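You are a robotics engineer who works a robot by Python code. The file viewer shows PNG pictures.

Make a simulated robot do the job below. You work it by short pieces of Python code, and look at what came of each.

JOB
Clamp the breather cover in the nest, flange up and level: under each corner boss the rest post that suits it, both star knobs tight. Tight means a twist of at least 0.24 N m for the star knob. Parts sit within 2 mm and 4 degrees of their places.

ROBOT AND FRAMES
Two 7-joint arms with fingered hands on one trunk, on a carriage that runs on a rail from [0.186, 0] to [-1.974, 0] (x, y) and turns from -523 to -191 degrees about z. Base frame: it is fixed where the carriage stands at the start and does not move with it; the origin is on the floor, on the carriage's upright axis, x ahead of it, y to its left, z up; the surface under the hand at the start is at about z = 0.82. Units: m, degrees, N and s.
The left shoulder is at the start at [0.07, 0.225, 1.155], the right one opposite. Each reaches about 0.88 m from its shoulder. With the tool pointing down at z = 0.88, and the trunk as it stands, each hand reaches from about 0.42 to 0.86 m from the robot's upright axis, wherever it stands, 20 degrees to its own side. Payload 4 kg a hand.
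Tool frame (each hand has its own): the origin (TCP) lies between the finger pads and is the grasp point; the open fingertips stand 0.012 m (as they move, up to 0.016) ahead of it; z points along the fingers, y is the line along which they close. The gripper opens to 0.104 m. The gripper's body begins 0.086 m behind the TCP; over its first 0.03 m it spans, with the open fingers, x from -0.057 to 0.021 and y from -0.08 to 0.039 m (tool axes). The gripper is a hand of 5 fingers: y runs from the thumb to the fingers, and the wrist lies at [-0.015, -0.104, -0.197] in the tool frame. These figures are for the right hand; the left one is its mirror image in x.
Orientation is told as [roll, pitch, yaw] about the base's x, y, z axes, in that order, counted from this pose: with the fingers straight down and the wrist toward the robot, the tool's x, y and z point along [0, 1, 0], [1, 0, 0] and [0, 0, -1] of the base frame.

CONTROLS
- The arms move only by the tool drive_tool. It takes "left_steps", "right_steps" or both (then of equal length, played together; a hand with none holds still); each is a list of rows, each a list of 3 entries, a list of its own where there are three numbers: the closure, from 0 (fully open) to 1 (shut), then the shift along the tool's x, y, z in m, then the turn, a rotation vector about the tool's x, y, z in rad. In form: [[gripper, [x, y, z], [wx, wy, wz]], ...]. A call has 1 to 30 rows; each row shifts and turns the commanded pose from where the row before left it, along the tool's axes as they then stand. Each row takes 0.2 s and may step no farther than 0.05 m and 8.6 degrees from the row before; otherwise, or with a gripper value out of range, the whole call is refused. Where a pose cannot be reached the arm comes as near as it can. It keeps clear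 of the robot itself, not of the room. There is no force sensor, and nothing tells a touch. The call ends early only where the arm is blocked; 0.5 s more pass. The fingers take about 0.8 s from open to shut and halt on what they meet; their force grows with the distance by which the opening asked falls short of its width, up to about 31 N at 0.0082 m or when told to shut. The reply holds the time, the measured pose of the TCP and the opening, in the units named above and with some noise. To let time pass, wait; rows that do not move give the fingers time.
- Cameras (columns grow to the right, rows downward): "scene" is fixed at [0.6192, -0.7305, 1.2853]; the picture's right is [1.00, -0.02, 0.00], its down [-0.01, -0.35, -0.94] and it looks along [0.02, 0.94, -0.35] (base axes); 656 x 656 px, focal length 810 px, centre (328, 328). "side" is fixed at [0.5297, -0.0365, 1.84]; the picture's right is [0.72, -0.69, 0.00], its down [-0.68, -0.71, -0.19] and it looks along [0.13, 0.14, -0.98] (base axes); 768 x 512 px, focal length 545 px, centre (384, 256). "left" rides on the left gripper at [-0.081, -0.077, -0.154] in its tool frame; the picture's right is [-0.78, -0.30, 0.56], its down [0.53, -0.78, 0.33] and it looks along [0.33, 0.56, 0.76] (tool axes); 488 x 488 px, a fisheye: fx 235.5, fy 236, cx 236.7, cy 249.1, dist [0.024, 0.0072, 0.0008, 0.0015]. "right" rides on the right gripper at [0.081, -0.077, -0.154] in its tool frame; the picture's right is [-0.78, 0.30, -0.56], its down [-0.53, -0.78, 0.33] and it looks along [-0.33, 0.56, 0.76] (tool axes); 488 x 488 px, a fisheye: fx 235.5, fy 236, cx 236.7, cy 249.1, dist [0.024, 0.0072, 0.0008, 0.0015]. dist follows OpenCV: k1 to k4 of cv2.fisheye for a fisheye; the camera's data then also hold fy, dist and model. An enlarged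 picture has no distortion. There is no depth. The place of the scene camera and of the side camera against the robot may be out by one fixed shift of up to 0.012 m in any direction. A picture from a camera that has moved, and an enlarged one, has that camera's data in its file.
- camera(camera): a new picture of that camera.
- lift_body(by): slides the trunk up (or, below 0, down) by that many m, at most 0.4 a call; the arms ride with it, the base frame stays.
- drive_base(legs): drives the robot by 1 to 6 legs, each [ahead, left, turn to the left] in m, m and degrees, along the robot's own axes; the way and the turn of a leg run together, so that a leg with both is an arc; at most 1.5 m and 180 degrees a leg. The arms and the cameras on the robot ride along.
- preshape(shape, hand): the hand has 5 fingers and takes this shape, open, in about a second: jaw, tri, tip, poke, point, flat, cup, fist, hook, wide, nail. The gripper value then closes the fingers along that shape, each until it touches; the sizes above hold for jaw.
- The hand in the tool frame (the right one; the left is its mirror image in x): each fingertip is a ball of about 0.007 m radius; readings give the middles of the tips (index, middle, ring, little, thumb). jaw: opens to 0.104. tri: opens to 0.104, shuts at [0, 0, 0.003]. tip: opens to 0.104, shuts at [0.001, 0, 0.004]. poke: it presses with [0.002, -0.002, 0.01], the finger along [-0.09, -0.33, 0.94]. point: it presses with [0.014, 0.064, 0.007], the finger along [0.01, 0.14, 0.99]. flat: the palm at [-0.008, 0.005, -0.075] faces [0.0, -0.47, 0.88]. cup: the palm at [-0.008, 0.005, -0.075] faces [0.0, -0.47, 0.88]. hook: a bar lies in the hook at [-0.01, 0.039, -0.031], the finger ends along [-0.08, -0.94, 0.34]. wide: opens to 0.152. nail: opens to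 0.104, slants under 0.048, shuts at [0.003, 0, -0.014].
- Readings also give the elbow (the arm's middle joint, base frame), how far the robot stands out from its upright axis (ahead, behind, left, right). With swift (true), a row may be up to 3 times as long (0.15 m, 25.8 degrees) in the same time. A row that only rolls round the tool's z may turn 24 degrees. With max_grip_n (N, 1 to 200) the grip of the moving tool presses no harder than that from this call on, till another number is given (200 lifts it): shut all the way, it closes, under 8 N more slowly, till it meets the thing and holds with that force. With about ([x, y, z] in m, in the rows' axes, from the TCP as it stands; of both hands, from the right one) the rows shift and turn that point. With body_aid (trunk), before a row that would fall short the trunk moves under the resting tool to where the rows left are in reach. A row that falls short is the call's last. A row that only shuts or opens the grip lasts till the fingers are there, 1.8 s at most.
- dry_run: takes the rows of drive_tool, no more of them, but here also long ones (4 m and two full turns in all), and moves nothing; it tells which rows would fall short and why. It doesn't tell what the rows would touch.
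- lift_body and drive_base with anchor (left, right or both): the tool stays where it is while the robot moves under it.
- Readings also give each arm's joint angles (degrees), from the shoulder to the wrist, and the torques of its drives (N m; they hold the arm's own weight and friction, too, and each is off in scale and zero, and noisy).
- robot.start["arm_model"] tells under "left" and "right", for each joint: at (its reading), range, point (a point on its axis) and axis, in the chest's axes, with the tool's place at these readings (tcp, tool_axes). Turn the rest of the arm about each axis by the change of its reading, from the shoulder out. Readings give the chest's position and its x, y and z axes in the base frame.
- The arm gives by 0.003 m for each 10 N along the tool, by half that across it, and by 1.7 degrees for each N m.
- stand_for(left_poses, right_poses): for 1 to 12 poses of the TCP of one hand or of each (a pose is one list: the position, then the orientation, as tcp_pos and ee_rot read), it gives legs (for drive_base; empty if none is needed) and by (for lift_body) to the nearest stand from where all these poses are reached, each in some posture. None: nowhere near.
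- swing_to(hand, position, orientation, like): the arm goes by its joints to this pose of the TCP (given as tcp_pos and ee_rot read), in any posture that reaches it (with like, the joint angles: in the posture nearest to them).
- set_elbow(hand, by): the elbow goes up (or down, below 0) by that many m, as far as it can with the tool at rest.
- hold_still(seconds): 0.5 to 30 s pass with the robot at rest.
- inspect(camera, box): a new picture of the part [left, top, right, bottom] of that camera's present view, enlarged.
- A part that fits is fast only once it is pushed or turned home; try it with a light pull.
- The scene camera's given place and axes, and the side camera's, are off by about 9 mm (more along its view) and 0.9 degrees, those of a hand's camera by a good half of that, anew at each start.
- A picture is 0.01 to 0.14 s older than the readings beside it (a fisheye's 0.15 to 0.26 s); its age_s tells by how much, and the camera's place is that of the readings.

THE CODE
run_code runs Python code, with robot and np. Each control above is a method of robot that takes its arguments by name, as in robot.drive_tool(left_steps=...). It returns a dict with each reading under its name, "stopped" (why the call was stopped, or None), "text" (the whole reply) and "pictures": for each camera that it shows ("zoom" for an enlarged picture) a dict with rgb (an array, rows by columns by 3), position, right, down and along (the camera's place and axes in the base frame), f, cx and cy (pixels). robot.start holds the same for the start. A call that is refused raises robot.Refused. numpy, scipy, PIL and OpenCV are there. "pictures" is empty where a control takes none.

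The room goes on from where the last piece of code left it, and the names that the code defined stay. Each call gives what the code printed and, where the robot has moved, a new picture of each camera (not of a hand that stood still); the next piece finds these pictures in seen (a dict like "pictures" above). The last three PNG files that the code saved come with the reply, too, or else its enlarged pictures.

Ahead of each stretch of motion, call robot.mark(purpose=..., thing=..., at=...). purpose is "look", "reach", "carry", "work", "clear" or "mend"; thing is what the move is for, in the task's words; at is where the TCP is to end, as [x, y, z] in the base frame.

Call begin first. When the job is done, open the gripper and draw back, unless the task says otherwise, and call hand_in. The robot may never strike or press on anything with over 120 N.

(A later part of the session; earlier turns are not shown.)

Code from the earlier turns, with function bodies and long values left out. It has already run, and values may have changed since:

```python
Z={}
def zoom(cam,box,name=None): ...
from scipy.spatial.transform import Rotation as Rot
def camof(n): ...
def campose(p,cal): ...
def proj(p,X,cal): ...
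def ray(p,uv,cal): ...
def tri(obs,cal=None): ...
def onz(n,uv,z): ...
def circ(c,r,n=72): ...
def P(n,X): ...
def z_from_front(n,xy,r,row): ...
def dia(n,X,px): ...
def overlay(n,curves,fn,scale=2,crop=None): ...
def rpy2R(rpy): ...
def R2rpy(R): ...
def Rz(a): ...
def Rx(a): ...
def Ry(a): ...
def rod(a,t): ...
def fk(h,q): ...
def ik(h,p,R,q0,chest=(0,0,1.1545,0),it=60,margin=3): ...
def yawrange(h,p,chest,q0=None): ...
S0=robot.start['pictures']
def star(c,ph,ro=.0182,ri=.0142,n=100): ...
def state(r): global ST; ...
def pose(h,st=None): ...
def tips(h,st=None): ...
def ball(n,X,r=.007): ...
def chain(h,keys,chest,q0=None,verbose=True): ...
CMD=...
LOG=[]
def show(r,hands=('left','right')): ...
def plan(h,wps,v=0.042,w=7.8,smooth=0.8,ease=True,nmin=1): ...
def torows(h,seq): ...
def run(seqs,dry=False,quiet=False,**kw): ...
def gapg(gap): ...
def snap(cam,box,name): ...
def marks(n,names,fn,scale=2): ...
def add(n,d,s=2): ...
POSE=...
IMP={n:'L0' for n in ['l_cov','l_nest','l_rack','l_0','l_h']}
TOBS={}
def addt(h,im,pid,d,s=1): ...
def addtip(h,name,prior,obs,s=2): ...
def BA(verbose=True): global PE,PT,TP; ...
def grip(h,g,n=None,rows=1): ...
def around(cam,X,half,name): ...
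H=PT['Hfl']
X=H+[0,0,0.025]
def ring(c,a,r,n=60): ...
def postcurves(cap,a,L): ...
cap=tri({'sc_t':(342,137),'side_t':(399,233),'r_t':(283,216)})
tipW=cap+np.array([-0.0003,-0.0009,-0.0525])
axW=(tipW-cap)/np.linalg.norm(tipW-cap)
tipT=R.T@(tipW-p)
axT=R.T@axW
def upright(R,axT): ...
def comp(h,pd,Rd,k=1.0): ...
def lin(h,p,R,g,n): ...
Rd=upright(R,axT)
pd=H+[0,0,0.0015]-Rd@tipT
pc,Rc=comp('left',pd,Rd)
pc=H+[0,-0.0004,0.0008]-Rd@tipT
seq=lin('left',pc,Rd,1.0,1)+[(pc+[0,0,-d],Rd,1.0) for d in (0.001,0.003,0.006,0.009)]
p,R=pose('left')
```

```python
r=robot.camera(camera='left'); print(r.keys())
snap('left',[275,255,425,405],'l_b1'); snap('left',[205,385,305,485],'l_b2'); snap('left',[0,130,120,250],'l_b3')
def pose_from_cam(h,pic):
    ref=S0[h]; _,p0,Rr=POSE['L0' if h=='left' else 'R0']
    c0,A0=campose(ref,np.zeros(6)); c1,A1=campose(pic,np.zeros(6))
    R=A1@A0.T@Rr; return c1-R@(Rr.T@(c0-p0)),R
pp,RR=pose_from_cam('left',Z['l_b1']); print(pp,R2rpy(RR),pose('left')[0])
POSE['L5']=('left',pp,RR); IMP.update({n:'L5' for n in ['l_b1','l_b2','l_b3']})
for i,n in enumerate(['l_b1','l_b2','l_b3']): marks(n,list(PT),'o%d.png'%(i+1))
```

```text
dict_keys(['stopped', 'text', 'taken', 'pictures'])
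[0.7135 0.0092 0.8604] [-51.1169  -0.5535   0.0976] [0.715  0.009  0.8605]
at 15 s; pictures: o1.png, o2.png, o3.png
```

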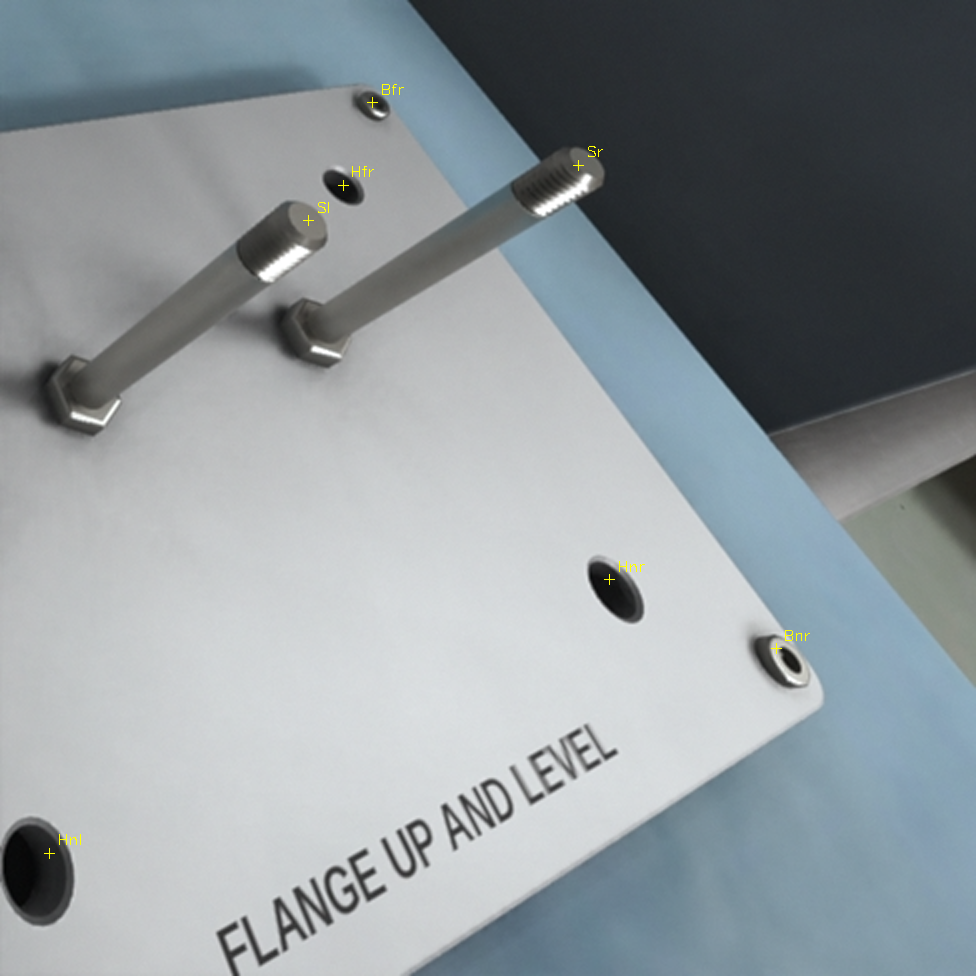

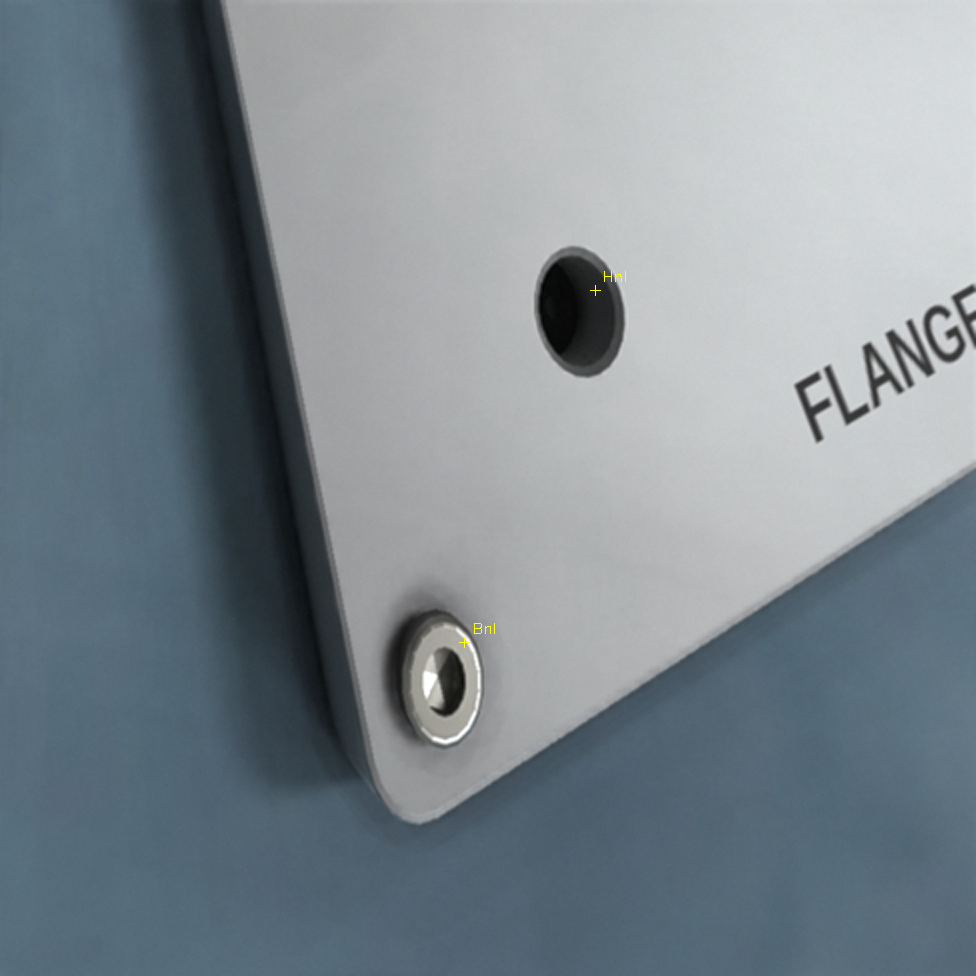

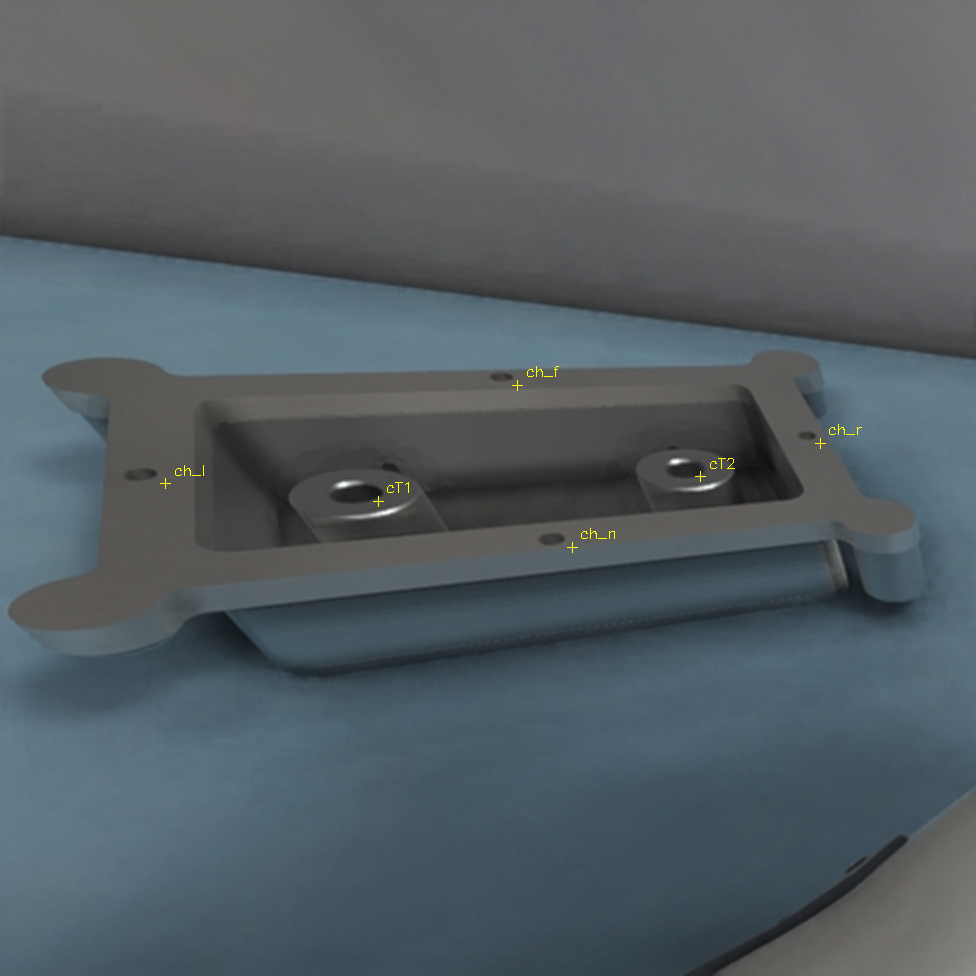

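```python
add('l_b1',{'Bfr':(377,102),'Hfr':(344,187),'Sl':(306,219),'Sr':(584,165),'Hnr':(615,588),'Bnr':(790,660),'Hnl':(36,870)})
add('l_b2',{'Hnl':(579,310),'Bnl':(444,680)})
add('l_b3',{'ch_l':(141,474),'ch_f':(502,377),'ch_n':(552,539),'ch_r':(807,436),'cT1':(354,493),'cT2':(685,468)})
for n,pid in [('l_a1','L1'),('l_h3','L3')]:
    pp,RR=pose_from_cam('left',Z[n]); print(n,(pp-POSE[pid][1])*1000,R2rpy(RR),R2rpy(POSE[pid][2]))
BA()
```

```text
l_a1 [-1.4755  0.4321 -0.0846] [37.8445  0.0643  0.3566] [37.9  0.   0.3]
l_h3 [-0.8374  1.3603 -1.4385] [30.0041  0.1386  0.0424] [30.   0.2  0.1]
cost 57.863822448750284 404
scene [-3.5664 -1.5137 17.0297] [0.1104 0.9646 0.667 ] sd [1.4912 0.9884 1.0383]
side [-0.9139 -4.4206  6.0537] [ 0.3274 -0.0417  0.1521] sd [1.3236 1.356  0.9955]
left [-2.3248 -2.7347 10.8375] [ 0.3215 -0.3278 -0.2696] sd [0.4014 0.7118 0.5456]
right [-1.3543 -4.0563  2.6571] [0.6696 0.0026 0.0854] sd [1.1186 1.1797 1.111 ]
Hnl [0.6175 0.0059 0.8344] [0.8 0.3 0.3]
Hfl [0.7136 0.0057 0.8344] [0.9 0.4 0.3]
Hnr [ 0.6173 -0.1364  0.8345] [0.9 0.4 0.3]
Hfr [ 0.7131 -0.1365  0.8345] [0.9 0.4 0.3]
Sl [ 0.6797 -0.033   0.9123] [0.8 0.3 0.3]
Sr [ 0.6795 -0.097   0.9122] [0.9 0.4 0.3]
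red [0.5491 0.2002 0.8632] [0.9 0.5 0.5]
green [0.6763 0.1804 0.8871] [0.9 0.4 0.4]
blue [ 0.8106 -0.0275  0.879 ] [0.9 0.4 0.3]
cT1 [0.9066 0.2354 0.8499] [1.  0.5 0.4]
cT2 [0.9288 0.1751 0.8499] [1.  0.5 0.4]
ch_l [0.9086 0.2711 0.85  ] [1.  0.5 0.4]
ch_r [0.9533 0.1488 0.85  ] [1.  0.5 0.4]
ch_f [0.9709 0.2247 0.85  ] [1.  0.5 0.4]
ch_n [0.891  0.1953 0.85  ] [1.  0.4 0.4]
{'side_nest': 1.2, 'scene_all': 1.1, 'r_nest': 1.0, 'l_nest': 1.5, 'l_rack': 1.1, 'r_rack': 0.8, 'side_y': 0.9, 'l_a2': 6.8, 'l_b1': 1.3, 'l_b2': 0.7, 'sc_studs': 0.3, 'side_posts': 1.1, 'l_a1': 0.9, 'l_a3': 0.5, 'sc_green': 0.6, 'sc_red': 0.6, 'sc_blue': 0.2, 'side_cover': 0.8, 'sc_cov1': 0.6, 'l_cov': 1.0, 'r_cov': 1.3, 'l_b3': 0.7, 'sc_cov2': 0.6, 'side_h': 0.5, 'sc_h1': 3.3, 'side_h1': 1.2, 'side_h2': 0.8, 'side_h3': 0.6, 'sc_h2': 0.1}
{('left', 'a'): array([ 0.0243, -0.0248, -0.1333]), ('left', 'b'): array([ 0.    , -0.0248, -0.1333]), ('left', 'c'): array([ 0.0242, -0.0001, -0.1147]), ('left', 'd'): array([-0.    , -0.    , -0.1148]), ('left', 'i1'): array([-0.0008,  0.0269,  0.0045]), ('left', 't1'): array([-0.001 , -0.0287,  0.0039])}
{'L0': (array([-0.01, -0.07,  0.17]), array([-0.06,  0.07, -0.01])), 'R0': (array([ 0.01,  0.01, -0.  ]), array([ 0.  , -0.01,  0.  ])), 'L1': (array([-0.1 ,  1.  , -0.17]), array([-0.  , -0.03, -0.01])), 'L2': (array([ 0.15, -0.13,  0.06]), array([0.01, 0.02, 0.01])), 'L3': (array([-0.03,  0.01, -0.  ]), array([ 0.  , -0.01, -0.  ])), 'L4': (array([0., 0., 0.]), array([-0., -0., -0.])), 'L5': (array([-0.  , -0.04, -0.05]), array([ 0.04, -0.01,  0.05]))}
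at 15 s; pictures: none, as the robot has not moved
```

```python
POSE['L1']=('left',)+pose_from_cam('left',Z['l_a1']); POSE['L3']=('left',)+pose_from_cam('left',Z['l_h3'])
for k in TOBS:
    for kk in [x for x in TOBS[k] if x[1]=='L2']: TOBS[k].pop(kk)
POSE.pop('L2');POSE.pop('L4')
BA()
def settled(h):
    pic=robot.camera(camera=h)['pictures'][h]; return pose_from_cam(h,pic)
for i in range(3):
    a=settled('left'); b=settled('right'); print(a[0],R2rpy(a[1]),b[0],R2rpy(b[1]))
```

```text
cost 55.0305281159082 384
scene [-5.3858 -1.0669 17.4414] [0.1578 1.0059 0.7115] sd [1.4357 1.0214 1.0792]
side [ 0.417  -3.3666  5.8849] [ 0.3474 -0.1743  0.2455] sd [1.3289 1.3338 0.9891]
left [-1.9226 -1.7538  9.9854] [ 0.3333 -0.3309 -0.2124] sd [0.4105 0.7107 0.5801]
right [-1.5469 -3.182   2.0521] [ 0.6262 -0.0374  0.1431] sd [1.1148 1.1708 1.1161]
Hnl [0.6161 0.0061 0.8347] [0.8 0.4 0.4]
Hfl [0.7122 0.0058 0.8347] [0.8 0.4 0.4]
Hnr [ 0.6158 -0.136   0.8347] [0.8 0.4 0.4]
Hfr [ 0.7116 -0.1362  0.8348] [0.9 0.5 0.4]
Sl [ 0.6783 -0.0329  0.9124] [0.8 0.4 0.4]
Sr [ 0.678  -0.0968  0.9124] [0.8 0.4 0.4]
red [0.548  0.2004 0.8636] [0.9 0.5 0.6]
green [0.6751 0.1804 0.8874] [0.9 0.5 0.5]
blue [ 0.8091 -0.0275  0.8792] [0.9 0.5 0.4]
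cT1 [0.9054 0.2352 0.8502] [1.  0.5 0.5]
cT2 [0.9275 0.1749 0.8502] [1.  0.5 0.5]
ch_l [0.9074 0.2709 0.8504] [1.  0.5 0.5]
ch_r [0.9519 0.1486 0.8503] [1.  0.5 0.5]
ch_f [0.9695 0.2244 0.8503] [1.  0.5 0.5]
ch_n [0.8897 0.1951 0.8504] [0.9 0.5 0.5]
{'side_nest': 1.3, 'scene_all': 0.9, 'r_nest': 0.9, 'l_nest': 1.4, 'l_rack': 0.9, 'r_rack': 0.7, 'side_y': 1.0, 'l_a2': 5.7, 'l_b1': 1.2, 'l_b2': 0.7, 'sc_studs': 0.4, 'side_posts': 1.1, 'l_a1': 0.9, 'l_a3': 0.4, 'sc_green': 0.7, 'sc_red': 0.7, 'sc_blue': 0.3, 'side_cover': 0.8, 'sc_cov1': 0.5, 'l_cov': 0.8, 'r_cov': 1.3, 'l_b3': 0.7, 'sc_cov2': 0.6, 'side_h': 0.6, 'sc_h1': 3.6, 'side_h1': 0.7, 'side_h3': 0.6}
{('left', 'a'): array([ 0.0235, -0.025 , -0.134 ]), ('left', 'b'): array([-0.0007, -0.025 , -0.134 ]), ('left', 'c'): array([ 0.0235, -0.0002, -0.1154]), ('left', 'd'): array([-0.0007, -0.0002, -0.1155]), ('left', 'i1'): array([-0.0008,  0.027 ,  0.0045]), ('left', 't1'): array([-0.0012, -0.0286,  0.0036])}
{'L0': (array([-0.07, -0.  ,  0.11]), array([-0.06,  0.01, -0.01])), 'R0': (array([ 0.01,  0.01, -0.  ]), array([ 0.  , -0.01,  0.  ])), 'L1': (array([ 0.03,  1.42, -0.06]), array([-0.01, -0.01, -0.01])), 'L3': (array([ 0.09, -0.29, -0.  ]), array([0.02, 0.01, 0.  ])), 'L5': (array([-0.05, -0.04, -0.03]), array([0.03, 0.01, 0.03]))}
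[0.7135 0.0092 0.8604] [-51.1169  -0.5535   0.0976] [ 0.6054 -0.1484  1.1832] [ 0.0568 -0.1236 -0.0746]
[0.7135 0.0092 0.8604] [-51.1169  -0.5535   0.0976] [ 0.6054 -0.1484  1.1832] [ 0.0568 -0.1236 -0.0746]
[0.7135 0.0092 0.8604] [-51.1169  -0.5535   0.0976] [ 0.6054 -0.1484  1.1832] [ 0.0568 -0.1236 -0.0746]
at 15 s; pictures: none, as the robot has not moved
```

```python
import time
pinch=np.array([-0.001,-0.0008,0.004])
p,R,g=CMD['left']; go=gapg(0.04)
robot.mark(purpose='clear',thing='yellow rest post',at=[float(x) for x in p+[0,0.005,0.04]])
seq=[(p+[0,0,0.002],R,0.8),(p+[0,0,0.003],R,go),(p+[0,0,0.004],R,go)]
r=run({'left':seq},quiet=True)
Rr=rpy2R([0,0,-45]); gr=PT['red']-[0,0,0.012]-Rr@pinch
robot.mark(purpose='reach',thing='red rest post',at=[float(x) for x in gr])
seq=plan('left',[(p+[0,0.008,0.05],R,go),(np.array([0.62,0.11,0.945]),rpy2R([-22,0,-22]),go),(gr+[0,0,0.06],Rr,go),(gr+[0,0,0.028],Rr,go)],v=0.04)
print(len(seq))
r=run({'left':seq})
time.sleep(0.6)
p,R=settled('left'); print(p-CMD['left'][0])
around('scene',PT['red'],55,'sc_t');around('left',PT['red'],65,'l_t');around('scene',PT['Hfl']+[0,0,.02],55,'sc_t2');
overlay('sc_t',[(ball('sc_t',p+R@np.array(t)),(255,255,0)) for t in np.array(ST['left_fingertips'])[[0,4]]]+postcurves(PT['red'],np.array([0,0,-1.]),.034),'o1.png',scale=1)
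overlay('l_t',[(ball('l_t',p+R@np.array(t)),(255,255,0)) for t in np.array(ST['left_fingertips'])[[0,4]]]+postcurves(PT['red'],np.array([0,0,-1.]),.034),'o2.png',scale=2)
overlay('sc_t2',postcurves(PT['Hfl']+[0,0,.042],np.array([0,0,-1.]),.042),'o3.png',scale=1)
```

```text
14
t 19.6 stopped None
left [0.5505 0.203  0.8854] [-0.1, -0.1, -44.9] gap 0.0406 | err mm [1.2 2.4 1.8] deg [-0.14 -0.    0.1 ]
  q [63.1, 57.8, -67.8, 106.6, 75.9, -55.8, 0.9] tau [11.72, 3.05, 7.67, 1.65, 0.01, 1.04, -0.02] elbow [0.2471, 0.5007, 1.071]
  tips [[0.0004, 0.0272, 0.004], [0.0078, -0.0039, -0.0463], [0.0247, -0.0072, -0.0553], [0.0365, -0.0075, -0.0622], [0.0002, -0.0281, 0.003]]
[-0.0003  0.004  -0.0009]
at 20 s; pictures: scene, left, side, o1.png, o2.png, o3.png
```

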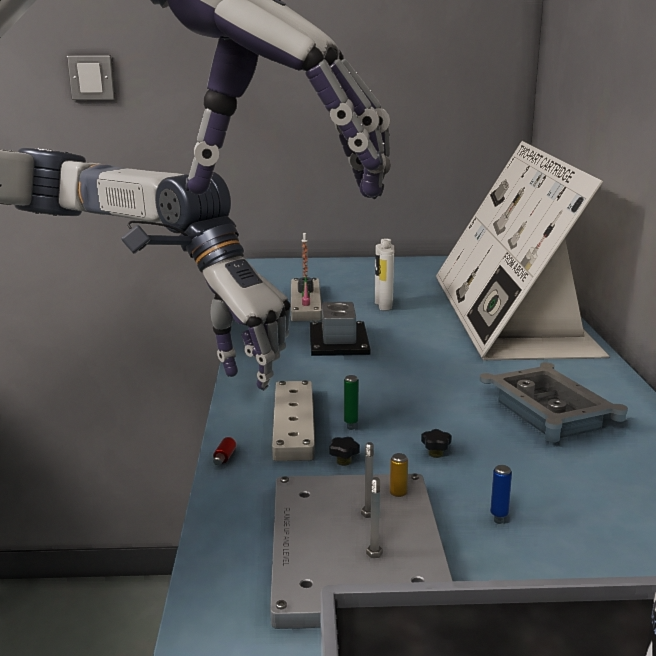

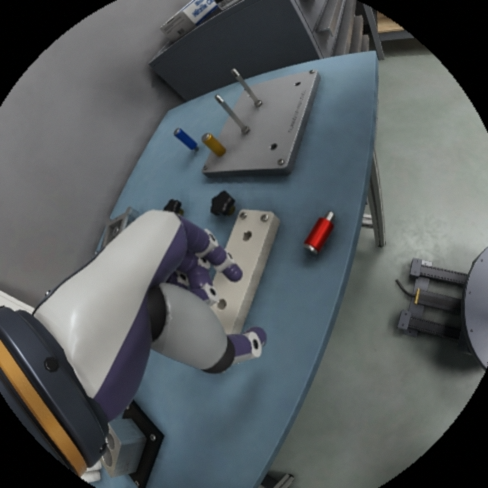

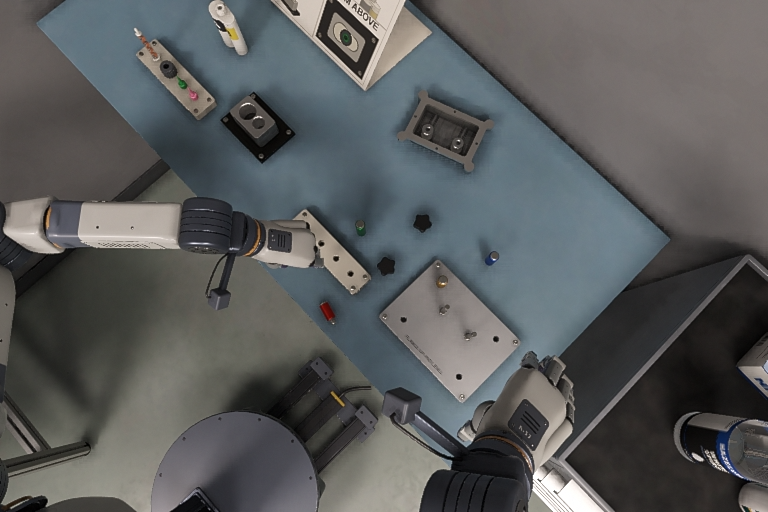

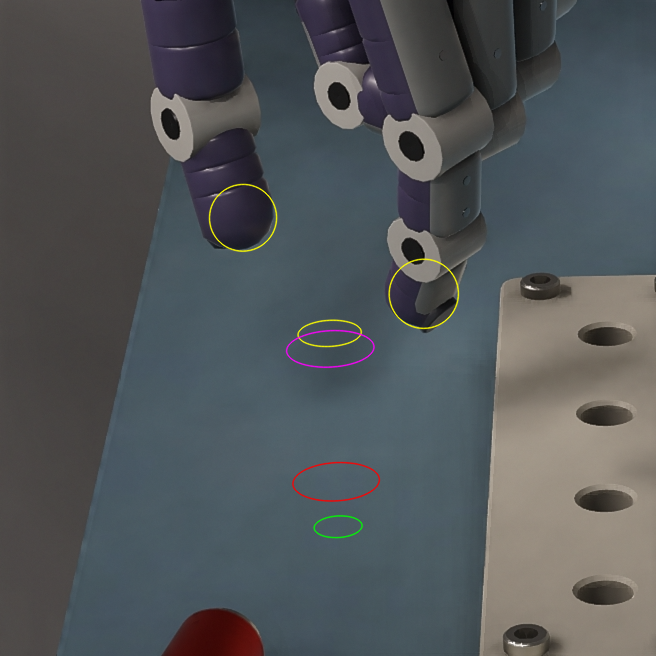

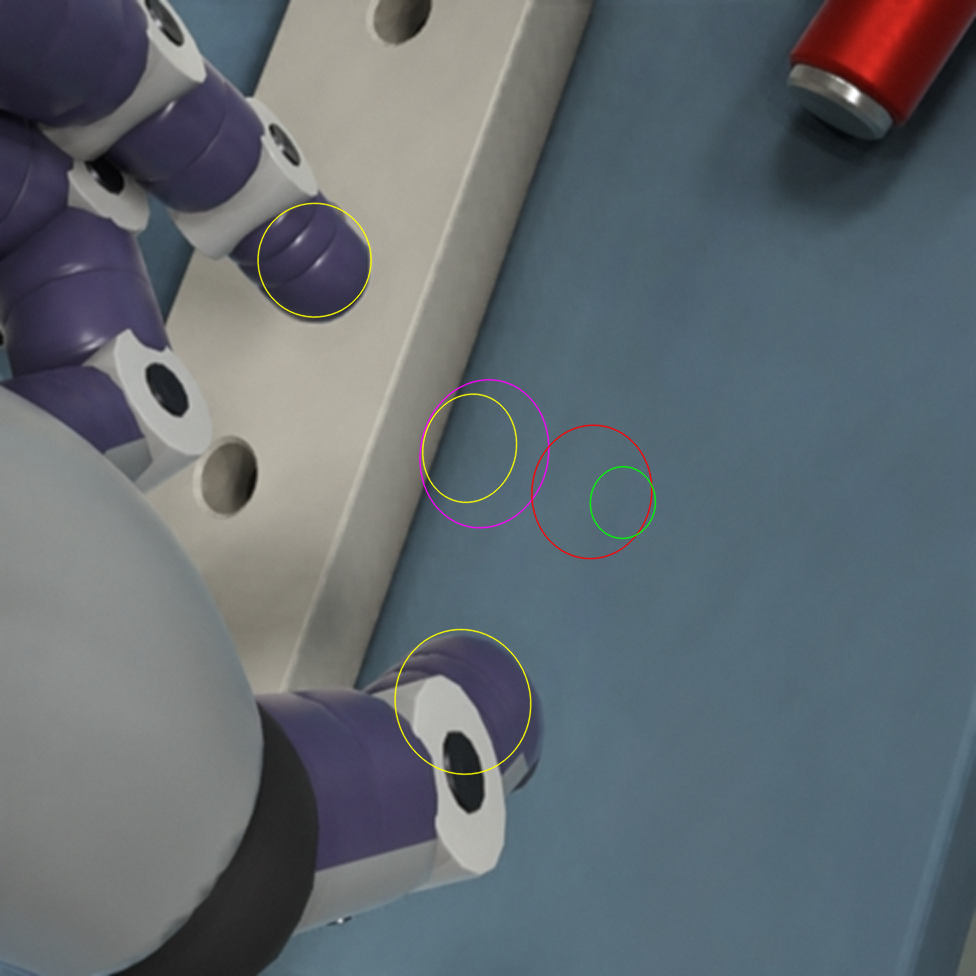

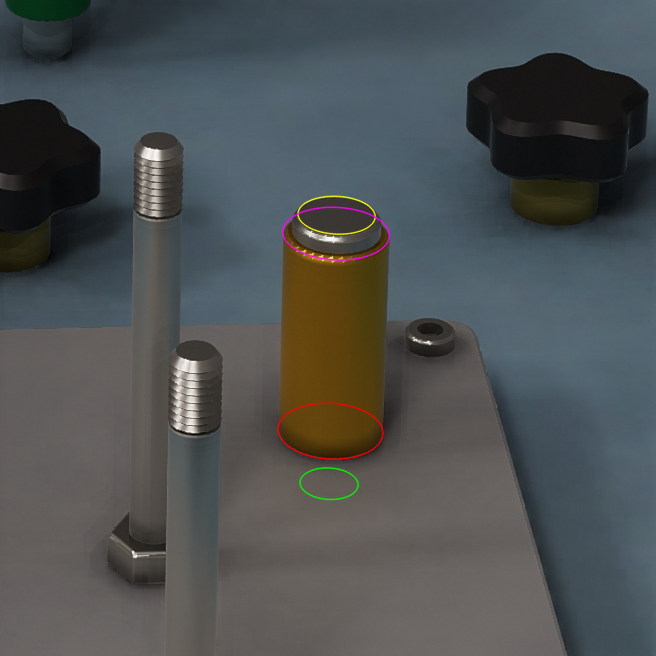

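```python
ZT=PT['Hnl'][2]-0.0166
X=onz('side0',(328,313),ZT+.009); print(X)
around('side',X,42,'side_t')
time.sleep(1.0)
around('scene',X,55,'sc_t');around('left',X,42,'l_t');around('side',X,42,'side_t2')
print(np.abs(Z['side_t']['rgb'].astype(int)-Z['side_t2']['rgb']).max())
```

```text
[0.5245 0.1121 0.8271]
5
at 20 s; pictures: 090_zoom.png, 092_zoom.png, 093_zoom.png
```

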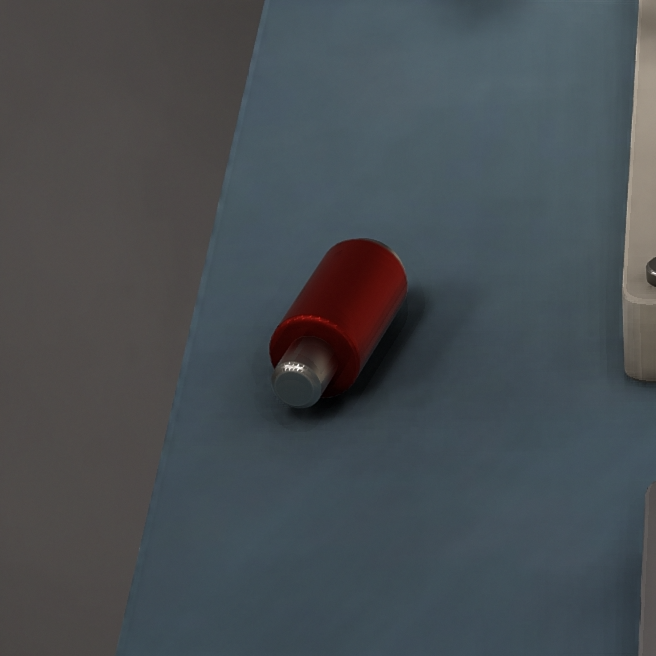

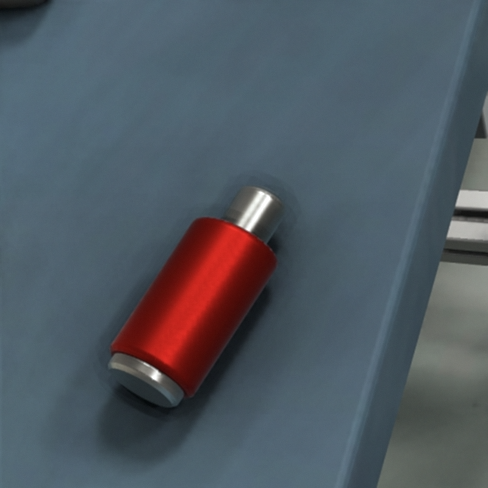

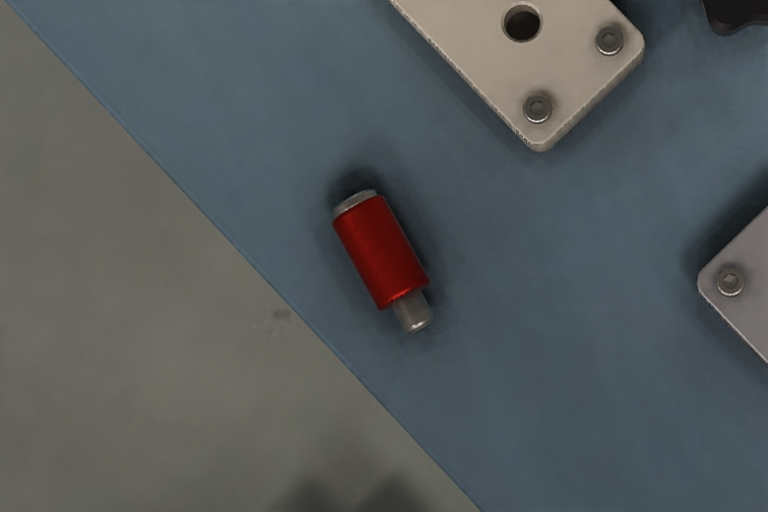

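```python
a=settled('left'); b=settled('right'); print(a[0],R2rpy(a[1]),CMD['left'][0],b[0],R2rpy(b[1]))
print([ (l['clock'],l['robot x, y, heading'],l['chest position'],l['right_tcp_pos']) for l in LOG])
zc=ZT+.009
c1=(onz('side_t2',(333,223),zc)+onz('side_t2',(384,196),zc))/2; c2=(onz('side_t2',(379,310),zc)+onz('side_t2',(429,283),zc))/2
d=(c2-c1)/np.linalg.norm(c2-c1); print(c1,c2,d,np.linalg.norm(c2-c1))
capR=c2-0.034*d
for i,n in enumerate(['sc_t','l_t','side_t2']): overlay(n,postcurves(capR,d,.034),'o%d.png'%(i+1),scale=3,crop={'sc_t':[230,200,450,430],'l_t':[80,160,320,430],'side_t2':[300,160,470,360]}[n])
```

```text
[0.549  0.2046 0.8827] [ -0.0957  -0.0775 -44.9747] [0.5493 0.2006 0.8836] [ 0.6062 -0.1489  1.1821] [ 0.0431  0.065  -0.0853]
[(0.9, [-0.0023, -0.0041, -0.2], [-0.0007, -0.0002, 1.1545], [0.6072, -0.1488, 1.1835]), (3.7, [-0.0023, -0.0041, -0.2], [-0.0004, -0.0002, 1.1524], [0.6072, -0.1488, 1.1835]), (5.5, [-0.0023, -0.0041, -0.2], [-0.0007, -0.0002, 1.1572], [0.6073, -0.149, 1.1834]), (7.1, [-0.0023, -0.0041, -0.2], [-0.0005, -0.0001, 1.1572], [0.6074, -0.1488, 1.1833]), (8.8, [-0.0023, -0.0041, -0.2], [-0.0006, -0.0001, 1.1568], [0.6073, -0.1489, 1.1834]), (12.3, [-0.0023, -0.0041, -0.2], [-0.0016, -0.0006, 1.1555], [0.6072, -0.1487, 1.1835]), (13.0, [-0.0023, -0.0041, -0.2], [-0.0015, -0.0006, 1.1558], [0.6073, -0.1487, 1.1835]), (14.4, [-0.0023, -0.0041, -0.2], [-0.0017, -0.0006, 1.1558], [0.6072, -0.1488, 1.1835]), (15.2, [-0.0023, -0.0041, -0.2], [-0.0003, -0.0001, 1.1549], [0.6053, -0.1483, 1.1853]), (16.2, [-0.0023, -0.0041, -0.2], [-0.0005, -0.0005, 1.1554], [0.607, -0.1486, 1.1836]), (19.6, [-0.0023, -0.0041, -0.2], [-0.0006, -0.0, 1.1518], [0.6071, -0.1487, 1.1835])]
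[0.5298 0.1292 0.8271] [0.5218 0.1003 0.8271] [-0.2671 -0.9637  0.    ] 0.03007021027550145
at 20 s; pictures: o1.png, o2.png, o3.png
```

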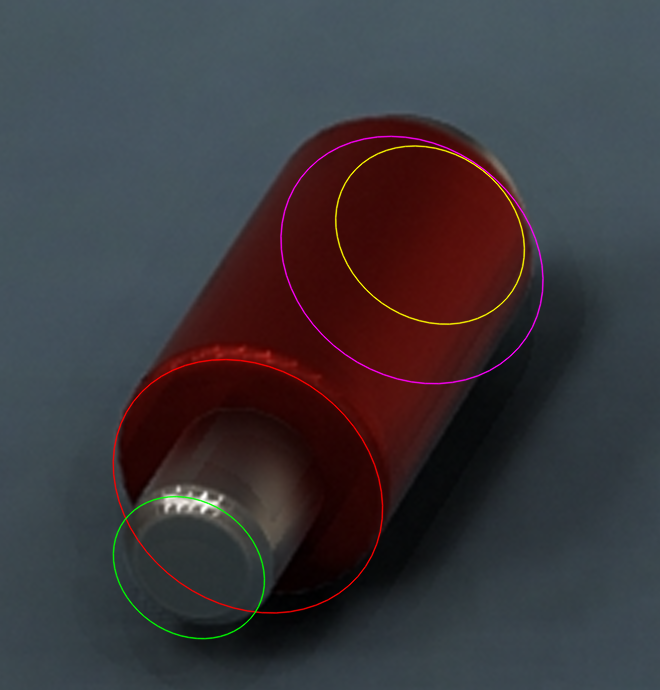

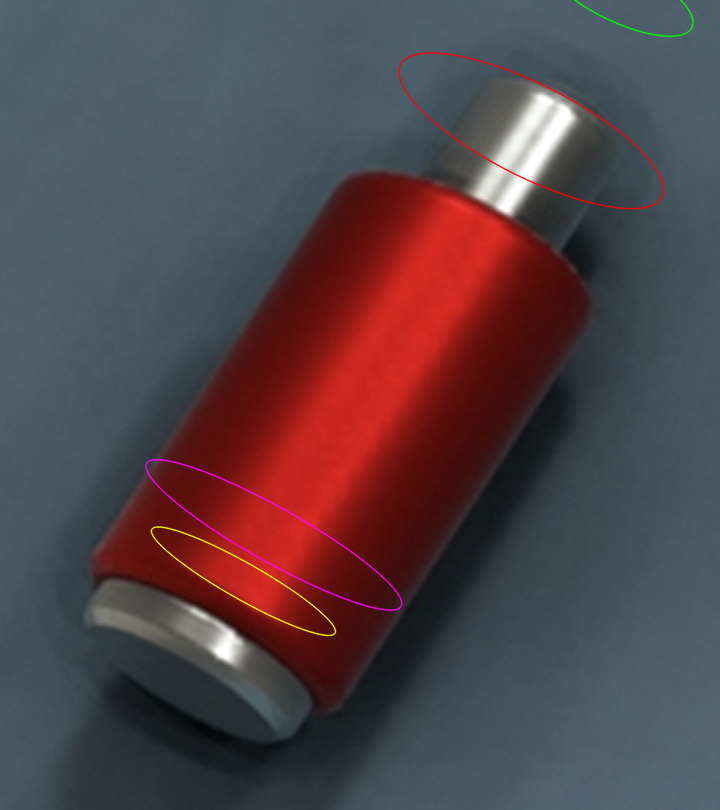

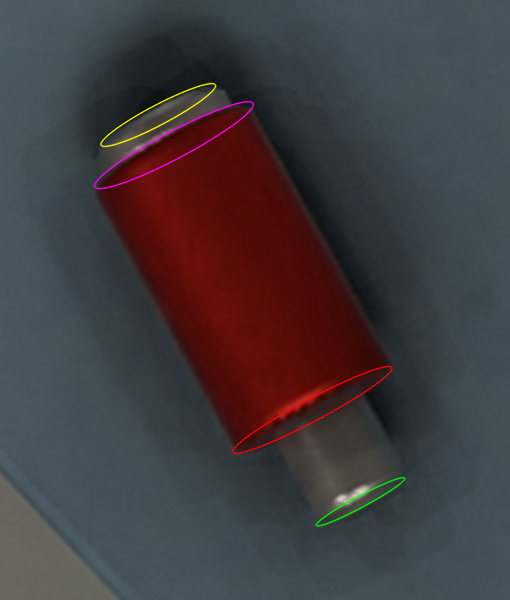

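```python
r=robot.hold_still(seconds=0.5); show(r,['left'])
around('side',X,42,'side_t2');around('scene',X,55,'sc_t');around('left',X,42,'l_t')
print(settled('left')[0])
for i,n in enumerate(['sc_t','l_t']): overlay(n,postcurves(capR,d,.034),'o%d.png'%(i+1),scale=3,crop={'sc_t':[230,200,450,430],'l_t':[80,130,320,430],'side_t2':[300,160,470,360]}[n])
snap('left',[170,50,340,260],'l_c1'); marks('l_c1',list(PT),'o3.png')
```

```text
t 20.2 stopped None
left [0.5506 0.2028 0.8853] [-0.1, -0.1, -44.9] gap 0.0406 | err mm [1.3 2.2 1.7] deg [-0.14 -0.    0.1 ]
  q [63.1, 57.7, -67.8, 106.5, 75.9, -55.8, 0.9] tau [12.3, 3.38, 7.87, 2.02, 0.03, 0.93, -0.04] elbow [0.2496, 0.5029, 1.0721]
  tips [[0.0004, 0.0272, 0.004], [0.0078, -0.0039, -0.0463], [0.0247, -0.0072, -0.0553], [0.0365, -0.0075, -0.0622], [0.0002, -0.0281, 0.003]]
[0.549  0.2044 0.8827]
at 20 s; pictures: scene, side, o1.png, o2.png, o3.png
```

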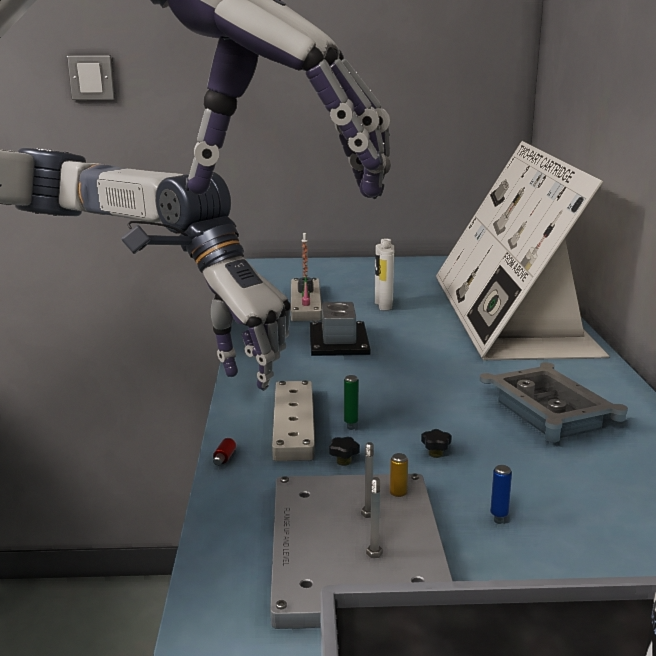

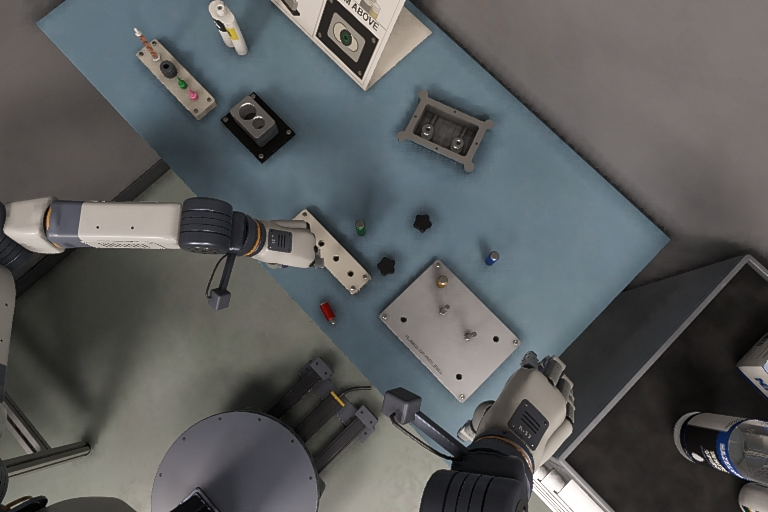

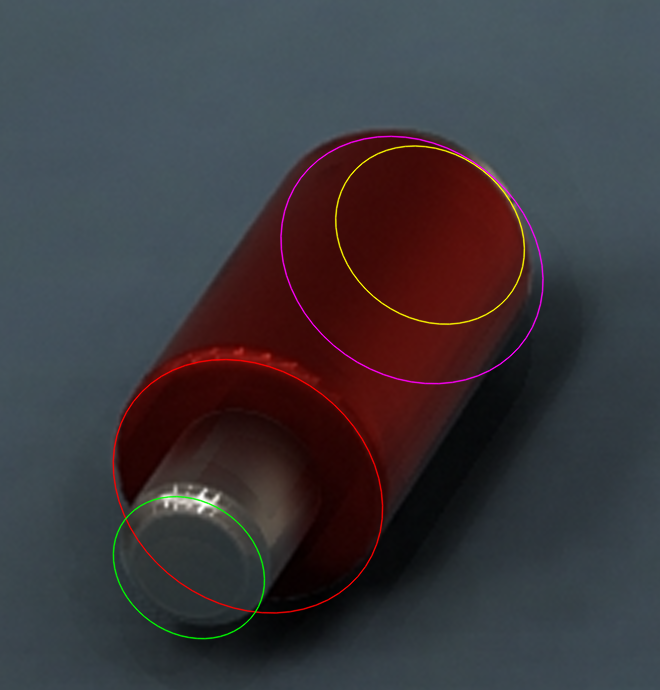

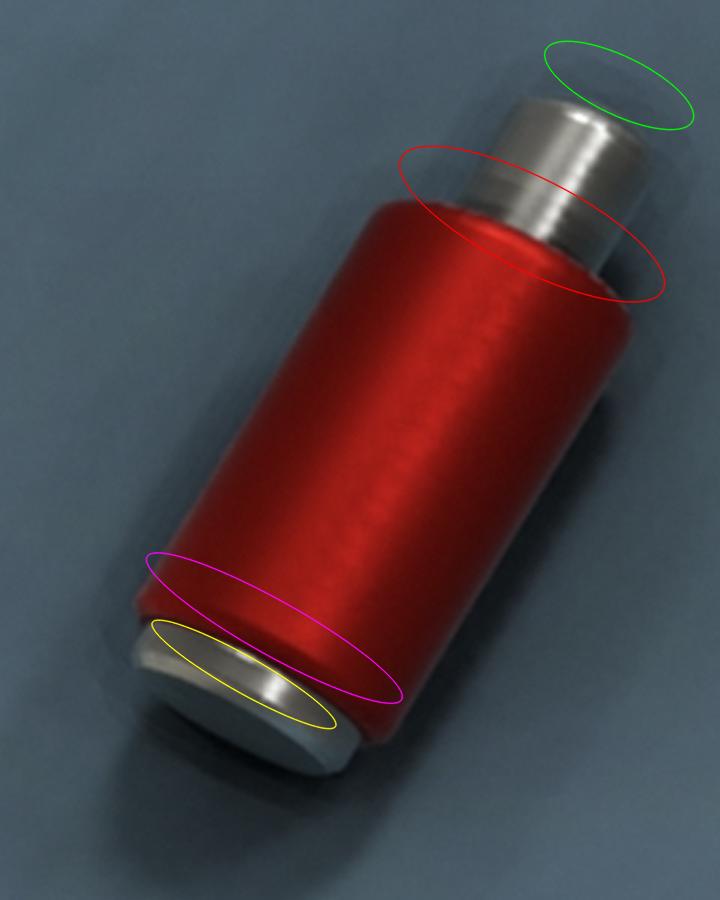

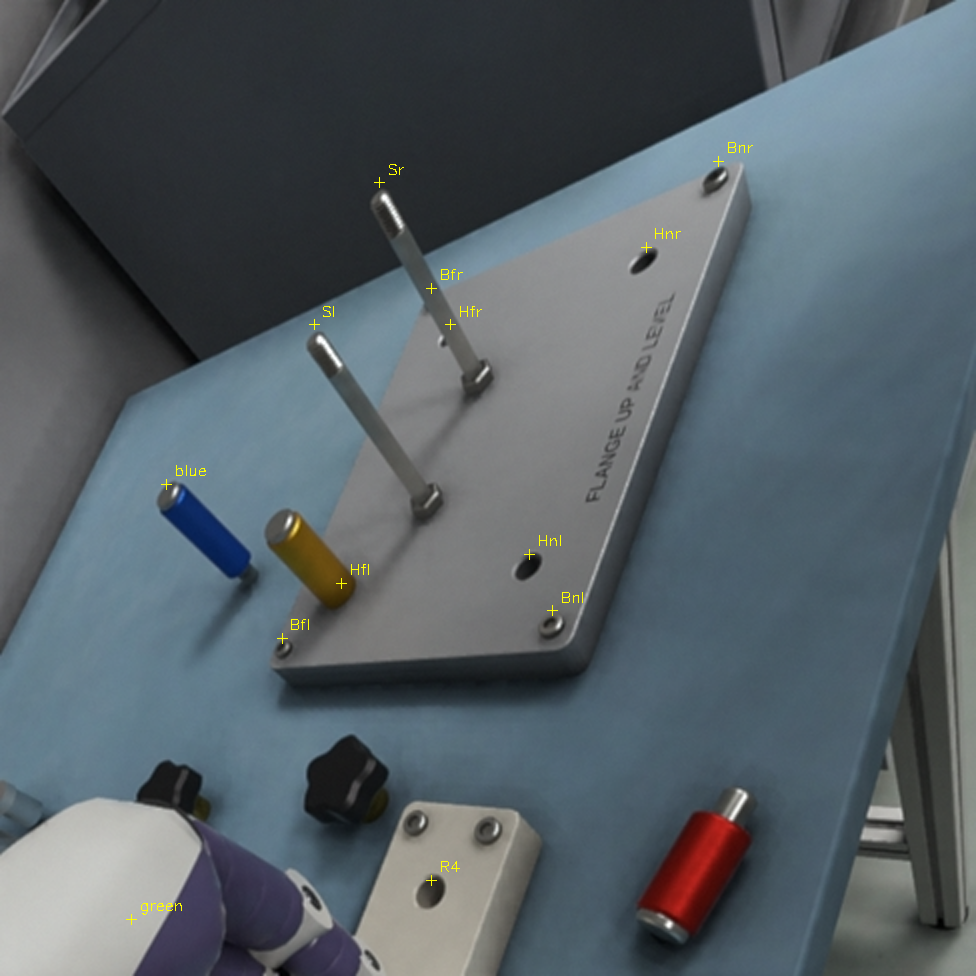

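```python
def camT(pic,p,R):
    c,A=campose(pic,np.zeros(6)); return np.round(R.T@(c-p)*1000,1), np.round(R.T@A[:,2],4)
print('start',camT(S0['left'],*pose('left',robot.start)),camT(S0['right'],*pose('right',robot.start)))
for n,i in [('l_a1',1),('l_h3',4),('l_b1',8),('l_c1',-1),('l_t',-1)]:
    print(n,LOG[i]['clock'],camT(Z[n],*pose('left',LOG[i])),Z[n]['age_s'])
for i in range(3):
    r=robot.camera(camera='left'); print(r['text'],camT(r['pictures']['left'],*pose('left')))
r=robot.camera(camera='right'); print(camT(r['pictures']['right'],*pose('right')))
for i in (0,1,4,8,-1):
    l=LOG[i]; pp,RR,_,_=fk('left',l['left_joint angles']); ca=np.array(l['chest axes']).T
    print(l['clock'],np.round((ca@pp+l['chest position']-l['left_tcp_pos'])*1000,1),l['chest axes'])
```

```text
start (array([ -81. ,  -75.4, -155.5]), array([0.3336, 0.5568, 0.7607])) (array([  80.6,  -75.9, -154.7]), array([-0.3346,  0.5563,  0.7606]))
l_a1 3.7 (array([ -80.6,  -76.6, -155.4]), array([0.333 , 0.5556, 0.7619])) 0.219
l_h3 8.8 (array([ -80.5,  -76.5, -153.5]), array([0.3335, 0.558 , 0.7599])) 0.193
l_b1 15.2 (array([ -80.9,  -76.5, -155.8]), array([0.3345, 0.5549, 0.7617])) 0.206
l_c1 20.2 (array([ -80.8,  -77.7, -153. ]), array([0.3327, 0.5569, 0.761 ])) 0.213
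l_t 20.2 (array([ -80.8,  -77.7, -153. ]), array([0.3327, 0.5569, 0.761 ])) 0.213
taken (array([ -80.8,  -77.7, -153. ]), array([0.3327, 0.5569, 0.761 ]))
taken (array([ -80.8,  -77.7, -153. ]), array([0.3327, 0.5569, 0.761 ]))
taken (array([ -80.8,  -77.7, -153. ]), array([0.3327, 0.5569, 0.761 ]))
(array([  80.4,  -76.7, -153.5]), array([-0.3348,  0.5555,  0.7611]))
0.9 [-0.2  0.1 -0. ] [[1.0, 0.0, 0.0], [0.0, 1.0, 0.0], [0.0, 0.0, 1.0]]
3.7 [-0.2  1.  -1.7] [[1.0, 0.0, 0.0001], [0.0, 1.0, 0.0001], [-0.0001, -0.0001, 1.0]]
8.8 [-0.7 -0.2  0.2] [[1.0, 0.0, -0.0001], [0.0, 1.0, 0.0001], [0.0001, -0.0001, 1.0]]
15.2 [ 0.2  0.6 -2.3] [[1.0, 0.0, 0.0008], [0.0, 1.0, 0.0], [-0.0008, 0.0, 1.0]]
20.2 [-0.9 -0.8 -0.9] [[1.0, 0.0, 0.0], [0.0, 1.0, 0.0], [0.0, 0.0, 1.0]]
at 20 s; pictures: none, as the robot has not moved
```

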